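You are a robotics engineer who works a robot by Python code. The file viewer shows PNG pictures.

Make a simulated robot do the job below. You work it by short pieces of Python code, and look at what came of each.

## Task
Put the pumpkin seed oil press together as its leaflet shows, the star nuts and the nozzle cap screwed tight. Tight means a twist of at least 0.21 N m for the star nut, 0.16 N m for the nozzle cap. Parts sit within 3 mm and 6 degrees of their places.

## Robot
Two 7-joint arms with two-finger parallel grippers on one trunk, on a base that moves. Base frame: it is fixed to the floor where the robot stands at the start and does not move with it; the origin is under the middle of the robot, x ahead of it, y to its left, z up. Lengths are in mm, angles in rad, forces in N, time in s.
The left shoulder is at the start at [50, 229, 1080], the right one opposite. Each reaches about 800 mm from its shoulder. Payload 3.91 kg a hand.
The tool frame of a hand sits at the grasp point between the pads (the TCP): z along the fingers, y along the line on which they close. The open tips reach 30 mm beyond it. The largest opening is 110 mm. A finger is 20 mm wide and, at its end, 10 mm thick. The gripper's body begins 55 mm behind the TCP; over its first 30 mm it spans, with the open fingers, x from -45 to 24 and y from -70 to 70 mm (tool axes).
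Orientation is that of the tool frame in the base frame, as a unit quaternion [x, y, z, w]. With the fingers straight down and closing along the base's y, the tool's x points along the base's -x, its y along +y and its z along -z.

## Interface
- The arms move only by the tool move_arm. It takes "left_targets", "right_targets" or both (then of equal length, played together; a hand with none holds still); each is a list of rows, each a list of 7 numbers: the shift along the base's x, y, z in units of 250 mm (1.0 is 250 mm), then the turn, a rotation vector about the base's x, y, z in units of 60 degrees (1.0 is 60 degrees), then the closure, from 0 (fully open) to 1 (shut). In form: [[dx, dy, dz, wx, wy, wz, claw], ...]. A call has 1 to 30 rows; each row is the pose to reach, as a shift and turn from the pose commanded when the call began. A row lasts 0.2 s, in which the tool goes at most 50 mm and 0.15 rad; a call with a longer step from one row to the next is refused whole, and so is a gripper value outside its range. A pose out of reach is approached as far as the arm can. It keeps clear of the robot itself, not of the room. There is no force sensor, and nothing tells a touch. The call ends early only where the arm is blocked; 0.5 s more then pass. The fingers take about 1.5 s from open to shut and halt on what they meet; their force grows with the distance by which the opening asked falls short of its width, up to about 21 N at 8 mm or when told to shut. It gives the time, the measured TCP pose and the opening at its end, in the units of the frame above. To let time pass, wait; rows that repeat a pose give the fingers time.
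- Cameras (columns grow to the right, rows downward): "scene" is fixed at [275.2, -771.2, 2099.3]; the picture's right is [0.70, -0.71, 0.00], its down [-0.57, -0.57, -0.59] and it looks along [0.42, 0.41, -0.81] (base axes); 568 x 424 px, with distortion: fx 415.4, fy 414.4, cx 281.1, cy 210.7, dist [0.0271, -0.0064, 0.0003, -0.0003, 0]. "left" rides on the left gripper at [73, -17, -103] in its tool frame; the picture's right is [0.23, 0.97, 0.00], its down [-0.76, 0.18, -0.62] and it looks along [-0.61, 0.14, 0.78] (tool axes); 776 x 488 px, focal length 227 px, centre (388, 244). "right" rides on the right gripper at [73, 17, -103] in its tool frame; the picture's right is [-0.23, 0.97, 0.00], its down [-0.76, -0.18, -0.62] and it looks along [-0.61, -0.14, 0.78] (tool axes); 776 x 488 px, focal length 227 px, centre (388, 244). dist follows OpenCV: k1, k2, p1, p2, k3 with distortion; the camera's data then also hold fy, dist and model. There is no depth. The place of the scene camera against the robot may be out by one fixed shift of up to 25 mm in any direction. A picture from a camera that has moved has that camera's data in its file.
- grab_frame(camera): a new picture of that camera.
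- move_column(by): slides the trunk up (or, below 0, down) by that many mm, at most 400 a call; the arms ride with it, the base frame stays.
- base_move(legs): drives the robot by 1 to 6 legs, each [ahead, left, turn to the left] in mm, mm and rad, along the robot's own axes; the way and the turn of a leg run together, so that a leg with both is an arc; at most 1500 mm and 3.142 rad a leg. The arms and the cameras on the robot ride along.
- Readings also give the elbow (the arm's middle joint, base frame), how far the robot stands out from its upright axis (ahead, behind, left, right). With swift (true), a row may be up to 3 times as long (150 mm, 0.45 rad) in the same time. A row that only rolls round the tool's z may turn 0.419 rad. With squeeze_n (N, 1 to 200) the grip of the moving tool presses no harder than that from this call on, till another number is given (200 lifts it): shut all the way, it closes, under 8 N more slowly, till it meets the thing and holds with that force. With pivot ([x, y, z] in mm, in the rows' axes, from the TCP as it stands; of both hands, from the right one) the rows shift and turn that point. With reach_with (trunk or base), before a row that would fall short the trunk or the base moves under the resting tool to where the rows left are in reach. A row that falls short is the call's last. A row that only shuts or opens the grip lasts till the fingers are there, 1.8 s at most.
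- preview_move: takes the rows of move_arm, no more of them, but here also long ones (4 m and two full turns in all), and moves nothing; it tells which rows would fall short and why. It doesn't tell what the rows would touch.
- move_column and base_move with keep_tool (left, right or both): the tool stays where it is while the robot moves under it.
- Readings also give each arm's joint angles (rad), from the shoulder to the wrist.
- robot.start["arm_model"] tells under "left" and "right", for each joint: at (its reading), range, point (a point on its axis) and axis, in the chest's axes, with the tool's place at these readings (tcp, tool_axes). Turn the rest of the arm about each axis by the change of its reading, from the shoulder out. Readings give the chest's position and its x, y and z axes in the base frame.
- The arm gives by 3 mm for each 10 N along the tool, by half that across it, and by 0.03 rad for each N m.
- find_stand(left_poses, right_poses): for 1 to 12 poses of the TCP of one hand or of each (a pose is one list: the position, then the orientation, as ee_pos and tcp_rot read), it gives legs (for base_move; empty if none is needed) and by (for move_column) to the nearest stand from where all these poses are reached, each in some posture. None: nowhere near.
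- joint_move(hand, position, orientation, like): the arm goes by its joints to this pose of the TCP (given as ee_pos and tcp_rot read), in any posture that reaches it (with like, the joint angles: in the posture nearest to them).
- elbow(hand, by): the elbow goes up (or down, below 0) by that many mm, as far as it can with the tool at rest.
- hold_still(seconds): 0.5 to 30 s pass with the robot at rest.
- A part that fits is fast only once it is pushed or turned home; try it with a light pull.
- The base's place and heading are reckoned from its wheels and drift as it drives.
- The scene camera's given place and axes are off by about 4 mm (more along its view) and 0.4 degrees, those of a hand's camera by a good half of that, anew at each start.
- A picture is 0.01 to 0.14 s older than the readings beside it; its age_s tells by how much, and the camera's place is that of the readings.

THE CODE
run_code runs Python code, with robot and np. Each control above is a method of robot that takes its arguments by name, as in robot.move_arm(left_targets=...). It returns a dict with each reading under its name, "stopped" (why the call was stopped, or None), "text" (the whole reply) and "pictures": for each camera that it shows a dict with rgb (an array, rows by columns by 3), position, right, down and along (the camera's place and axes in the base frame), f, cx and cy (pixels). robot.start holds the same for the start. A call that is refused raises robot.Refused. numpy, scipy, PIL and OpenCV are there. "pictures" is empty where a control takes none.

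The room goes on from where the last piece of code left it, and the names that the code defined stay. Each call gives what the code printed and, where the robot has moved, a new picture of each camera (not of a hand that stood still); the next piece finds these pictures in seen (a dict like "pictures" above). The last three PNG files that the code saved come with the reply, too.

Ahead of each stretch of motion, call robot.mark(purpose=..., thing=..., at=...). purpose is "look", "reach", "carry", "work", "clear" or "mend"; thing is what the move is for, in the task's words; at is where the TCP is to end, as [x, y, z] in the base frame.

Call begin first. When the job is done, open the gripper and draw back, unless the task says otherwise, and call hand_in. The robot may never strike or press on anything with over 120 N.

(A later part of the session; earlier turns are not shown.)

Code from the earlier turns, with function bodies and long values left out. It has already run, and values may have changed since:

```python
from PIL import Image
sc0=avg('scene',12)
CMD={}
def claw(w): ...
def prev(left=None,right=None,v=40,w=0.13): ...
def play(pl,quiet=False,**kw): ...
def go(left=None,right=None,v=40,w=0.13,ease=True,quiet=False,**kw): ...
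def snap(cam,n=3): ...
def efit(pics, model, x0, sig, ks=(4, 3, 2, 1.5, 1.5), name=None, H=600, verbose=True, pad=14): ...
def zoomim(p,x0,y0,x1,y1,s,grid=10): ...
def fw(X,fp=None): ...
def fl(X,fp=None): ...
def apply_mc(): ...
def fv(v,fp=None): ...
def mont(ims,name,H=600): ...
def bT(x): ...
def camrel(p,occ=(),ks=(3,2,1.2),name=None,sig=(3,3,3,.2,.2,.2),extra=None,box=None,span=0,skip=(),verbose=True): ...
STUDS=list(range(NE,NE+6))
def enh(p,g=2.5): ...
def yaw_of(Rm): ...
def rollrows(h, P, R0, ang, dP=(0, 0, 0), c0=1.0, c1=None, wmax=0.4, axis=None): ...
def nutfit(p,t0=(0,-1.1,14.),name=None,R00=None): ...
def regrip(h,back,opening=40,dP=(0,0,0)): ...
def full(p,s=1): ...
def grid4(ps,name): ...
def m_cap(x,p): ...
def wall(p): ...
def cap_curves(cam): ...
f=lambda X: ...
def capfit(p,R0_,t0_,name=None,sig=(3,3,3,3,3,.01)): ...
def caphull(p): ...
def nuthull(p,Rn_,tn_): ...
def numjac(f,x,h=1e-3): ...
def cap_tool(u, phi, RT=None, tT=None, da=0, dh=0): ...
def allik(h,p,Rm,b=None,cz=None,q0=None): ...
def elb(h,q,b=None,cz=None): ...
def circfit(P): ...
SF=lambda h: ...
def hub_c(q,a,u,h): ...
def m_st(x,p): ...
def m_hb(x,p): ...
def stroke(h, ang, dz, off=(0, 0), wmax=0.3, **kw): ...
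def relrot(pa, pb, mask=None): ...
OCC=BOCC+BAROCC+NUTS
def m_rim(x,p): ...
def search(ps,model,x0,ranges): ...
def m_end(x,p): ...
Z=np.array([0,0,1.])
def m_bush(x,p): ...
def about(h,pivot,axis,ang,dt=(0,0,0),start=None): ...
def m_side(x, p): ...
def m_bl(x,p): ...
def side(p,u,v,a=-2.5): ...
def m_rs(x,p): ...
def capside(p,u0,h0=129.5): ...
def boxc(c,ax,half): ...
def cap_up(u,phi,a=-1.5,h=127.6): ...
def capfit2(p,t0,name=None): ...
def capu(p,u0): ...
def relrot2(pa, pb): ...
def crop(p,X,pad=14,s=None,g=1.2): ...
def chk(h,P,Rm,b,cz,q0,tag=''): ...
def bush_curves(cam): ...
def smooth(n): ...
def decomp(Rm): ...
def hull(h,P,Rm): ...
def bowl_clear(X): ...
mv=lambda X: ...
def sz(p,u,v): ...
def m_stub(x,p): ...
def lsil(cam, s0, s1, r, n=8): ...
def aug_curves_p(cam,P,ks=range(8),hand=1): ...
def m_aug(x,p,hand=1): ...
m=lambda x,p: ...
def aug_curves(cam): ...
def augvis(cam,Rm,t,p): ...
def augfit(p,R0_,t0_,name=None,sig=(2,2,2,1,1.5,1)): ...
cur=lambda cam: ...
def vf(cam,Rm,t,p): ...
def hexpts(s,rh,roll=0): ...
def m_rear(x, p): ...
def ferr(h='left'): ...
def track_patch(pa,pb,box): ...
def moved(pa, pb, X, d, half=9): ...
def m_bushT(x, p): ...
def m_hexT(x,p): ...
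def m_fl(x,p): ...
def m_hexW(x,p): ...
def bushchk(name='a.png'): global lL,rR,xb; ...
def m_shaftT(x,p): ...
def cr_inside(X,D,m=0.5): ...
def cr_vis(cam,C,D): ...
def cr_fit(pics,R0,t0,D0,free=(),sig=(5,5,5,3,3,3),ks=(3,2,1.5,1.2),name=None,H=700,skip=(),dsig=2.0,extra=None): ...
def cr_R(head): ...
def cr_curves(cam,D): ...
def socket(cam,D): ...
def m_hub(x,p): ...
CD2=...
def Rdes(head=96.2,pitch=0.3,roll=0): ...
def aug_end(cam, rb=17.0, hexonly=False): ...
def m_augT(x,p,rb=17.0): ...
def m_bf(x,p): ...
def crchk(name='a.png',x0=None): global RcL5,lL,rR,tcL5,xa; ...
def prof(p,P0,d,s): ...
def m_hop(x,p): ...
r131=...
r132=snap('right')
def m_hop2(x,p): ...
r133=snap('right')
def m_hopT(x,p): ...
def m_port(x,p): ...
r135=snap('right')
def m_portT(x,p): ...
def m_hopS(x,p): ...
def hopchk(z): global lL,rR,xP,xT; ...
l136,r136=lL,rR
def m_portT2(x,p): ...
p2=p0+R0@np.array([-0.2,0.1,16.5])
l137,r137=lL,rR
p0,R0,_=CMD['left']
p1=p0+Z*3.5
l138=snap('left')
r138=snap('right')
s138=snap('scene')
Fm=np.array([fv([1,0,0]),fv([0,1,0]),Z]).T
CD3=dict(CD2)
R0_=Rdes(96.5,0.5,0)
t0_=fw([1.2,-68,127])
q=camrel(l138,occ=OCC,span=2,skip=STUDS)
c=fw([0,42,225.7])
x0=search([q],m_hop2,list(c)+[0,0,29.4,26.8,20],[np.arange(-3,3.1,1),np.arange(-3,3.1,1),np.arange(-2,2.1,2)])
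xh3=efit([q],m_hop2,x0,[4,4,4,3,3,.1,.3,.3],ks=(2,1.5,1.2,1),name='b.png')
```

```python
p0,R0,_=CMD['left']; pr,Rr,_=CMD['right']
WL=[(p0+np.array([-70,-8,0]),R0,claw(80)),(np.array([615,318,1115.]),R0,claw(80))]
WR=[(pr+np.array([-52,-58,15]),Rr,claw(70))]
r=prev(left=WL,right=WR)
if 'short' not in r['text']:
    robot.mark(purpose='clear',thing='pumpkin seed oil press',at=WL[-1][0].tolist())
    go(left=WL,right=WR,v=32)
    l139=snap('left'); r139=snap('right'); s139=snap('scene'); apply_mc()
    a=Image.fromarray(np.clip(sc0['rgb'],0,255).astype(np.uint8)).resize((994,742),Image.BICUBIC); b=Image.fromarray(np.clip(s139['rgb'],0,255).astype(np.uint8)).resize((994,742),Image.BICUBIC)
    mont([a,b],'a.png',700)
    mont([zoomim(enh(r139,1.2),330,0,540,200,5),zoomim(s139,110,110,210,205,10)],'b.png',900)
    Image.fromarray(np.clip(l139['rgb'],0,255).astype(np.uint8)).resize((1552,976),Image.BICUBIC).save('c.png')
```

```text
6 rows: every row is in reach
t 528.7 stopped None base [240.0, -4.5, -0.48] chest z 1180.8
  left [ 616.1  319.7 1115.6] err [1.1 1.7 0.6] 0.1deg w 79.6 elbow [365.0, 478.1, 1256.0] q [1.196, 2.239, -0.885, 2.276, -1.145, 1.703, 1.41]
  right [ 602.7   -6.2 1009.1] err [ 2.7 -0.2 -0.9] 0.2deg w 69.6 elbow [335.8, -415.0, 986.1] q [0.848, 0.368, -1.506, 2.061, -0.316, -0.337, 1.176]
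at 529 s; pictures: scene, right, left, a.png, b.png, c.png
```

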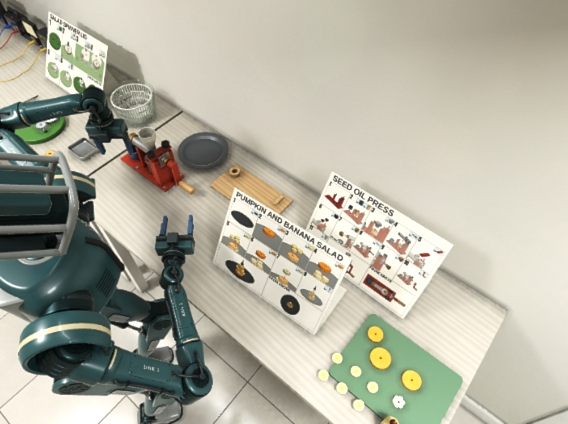

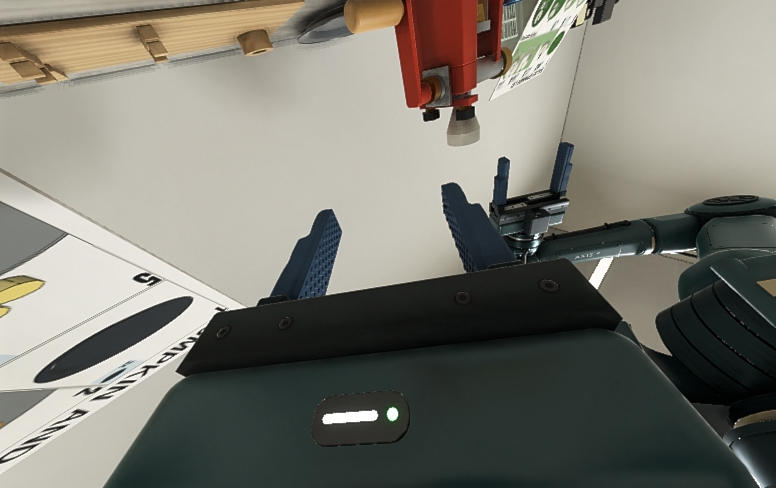

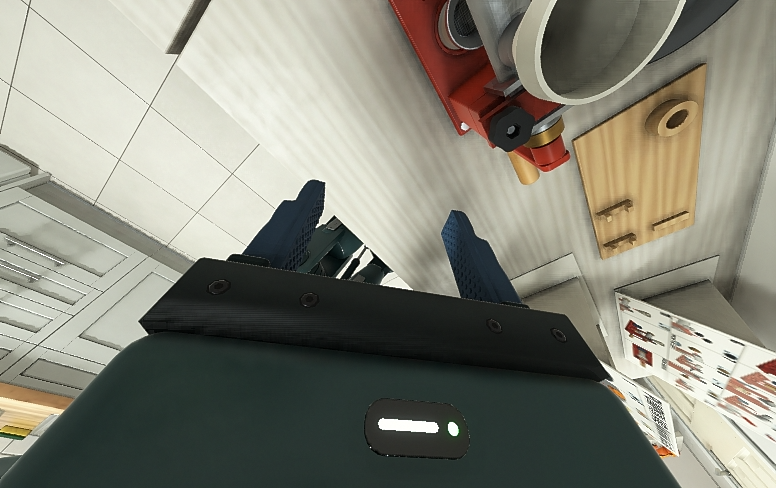

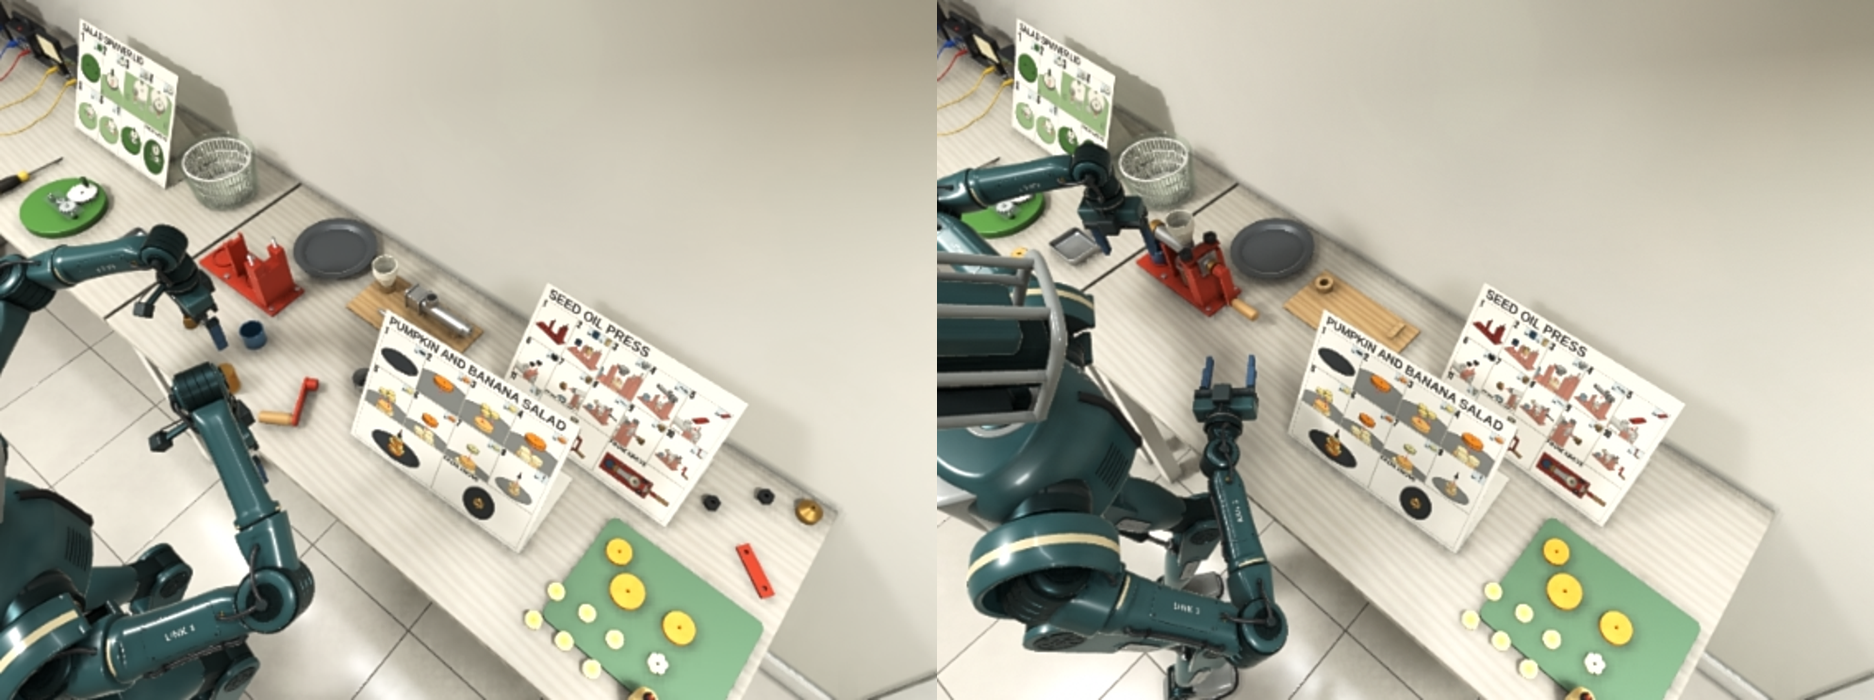

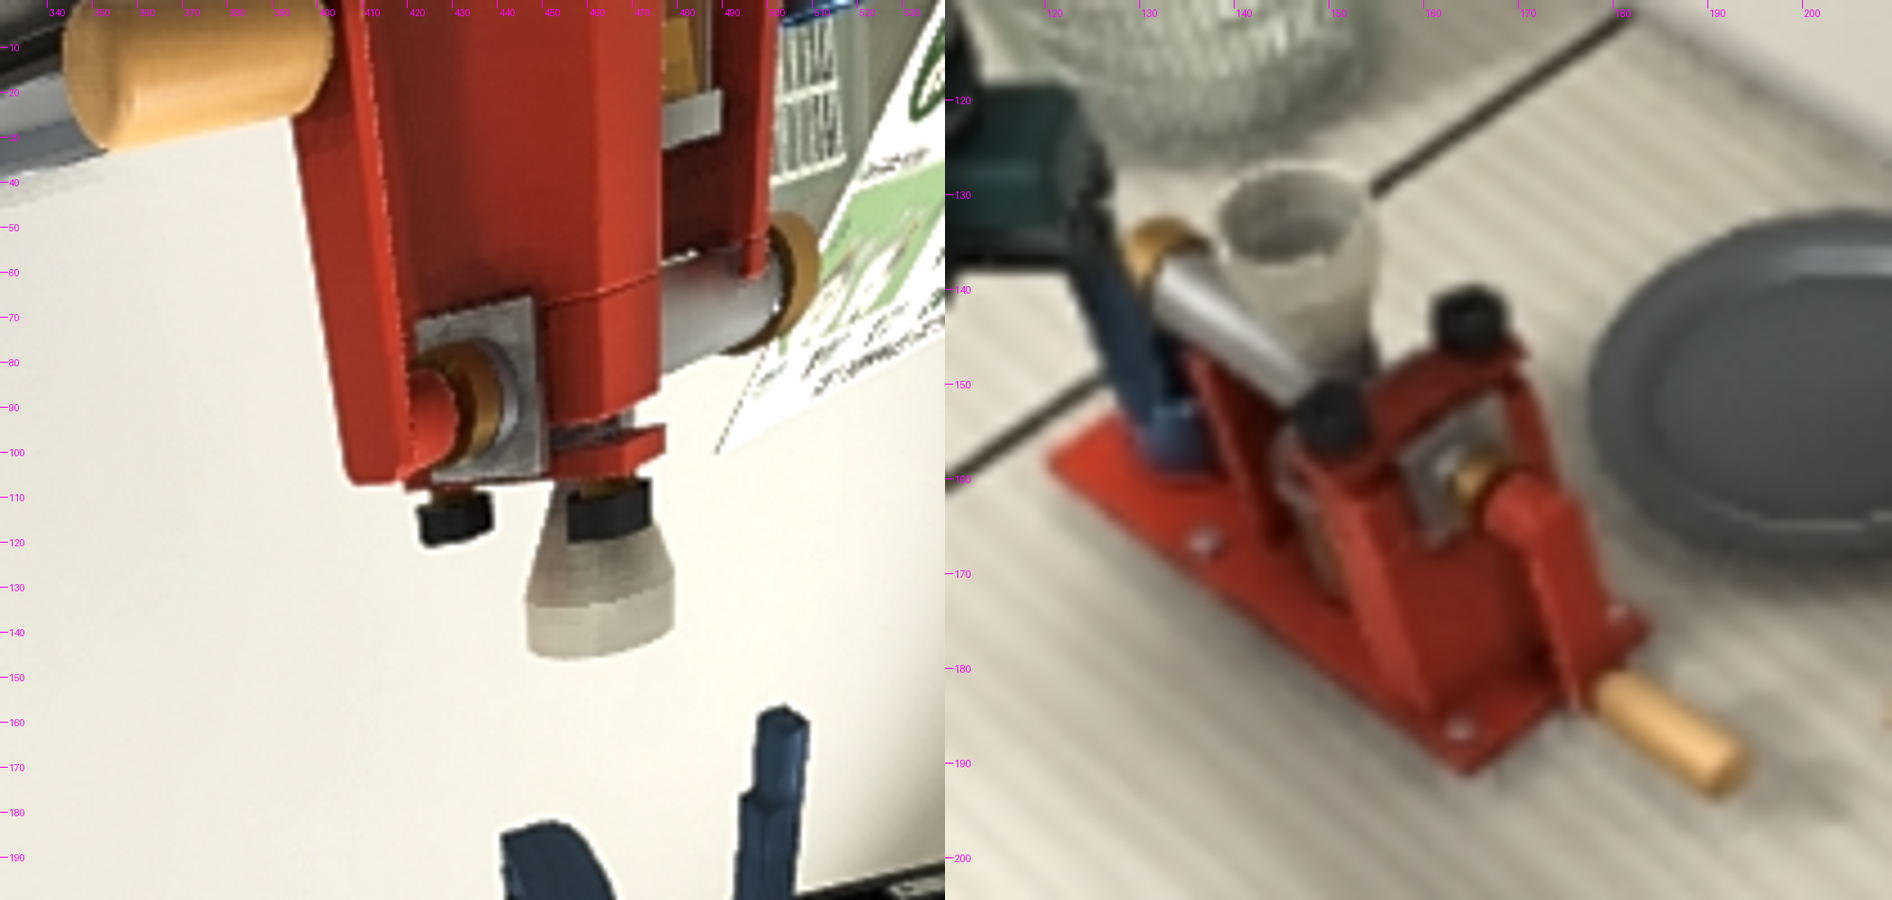

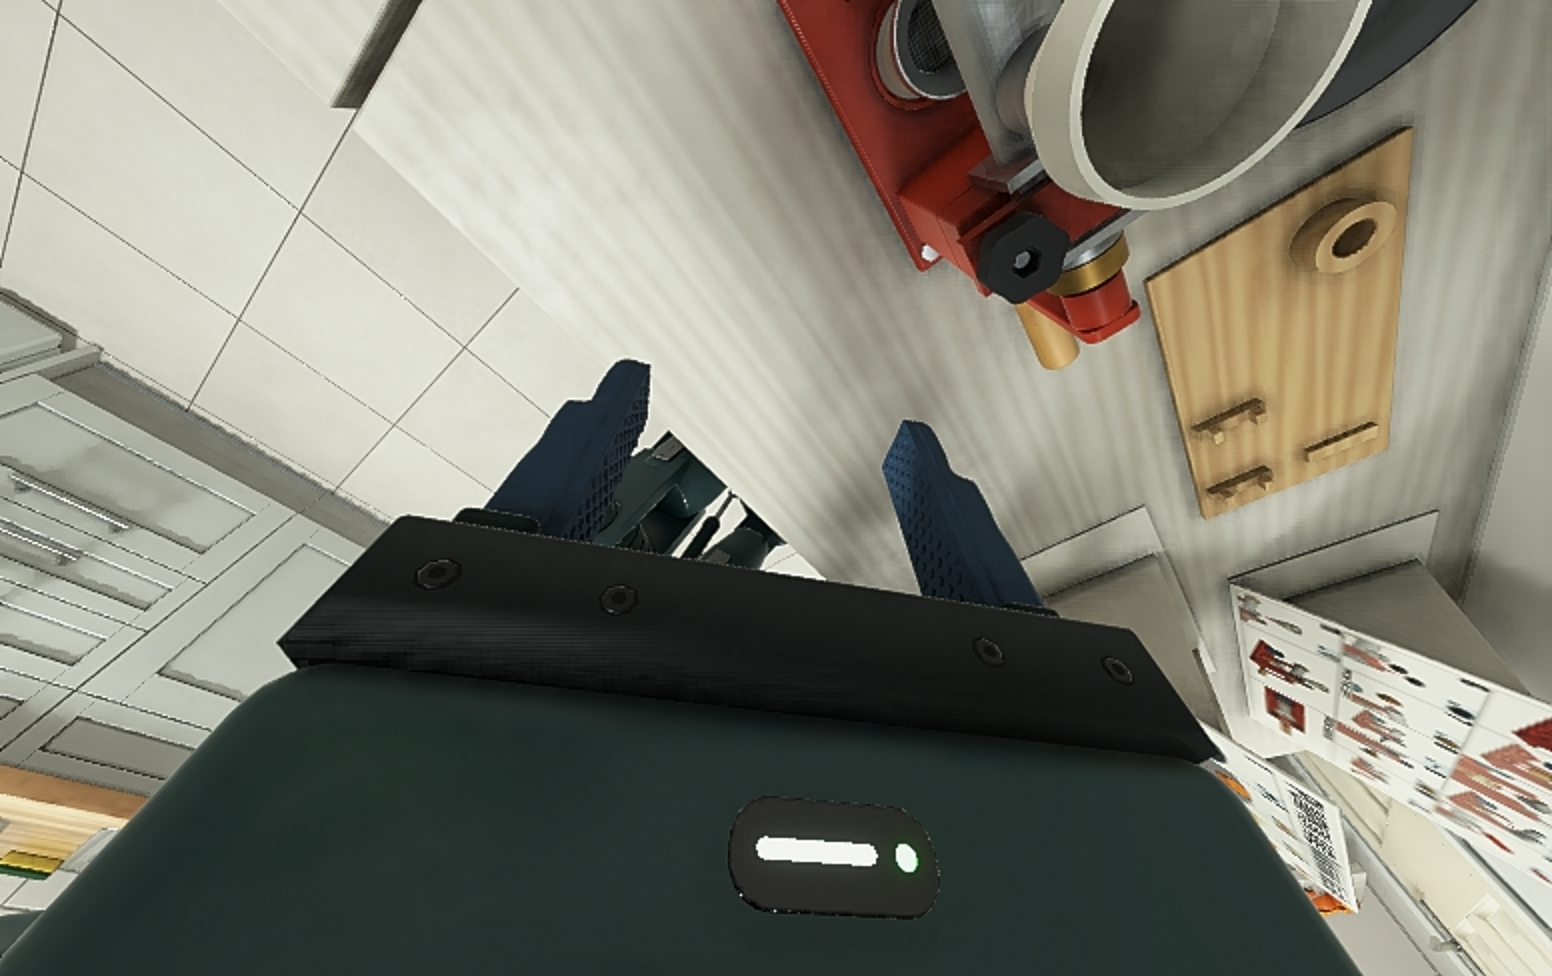

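Request:
hand_in()

```text
Handed in.
```

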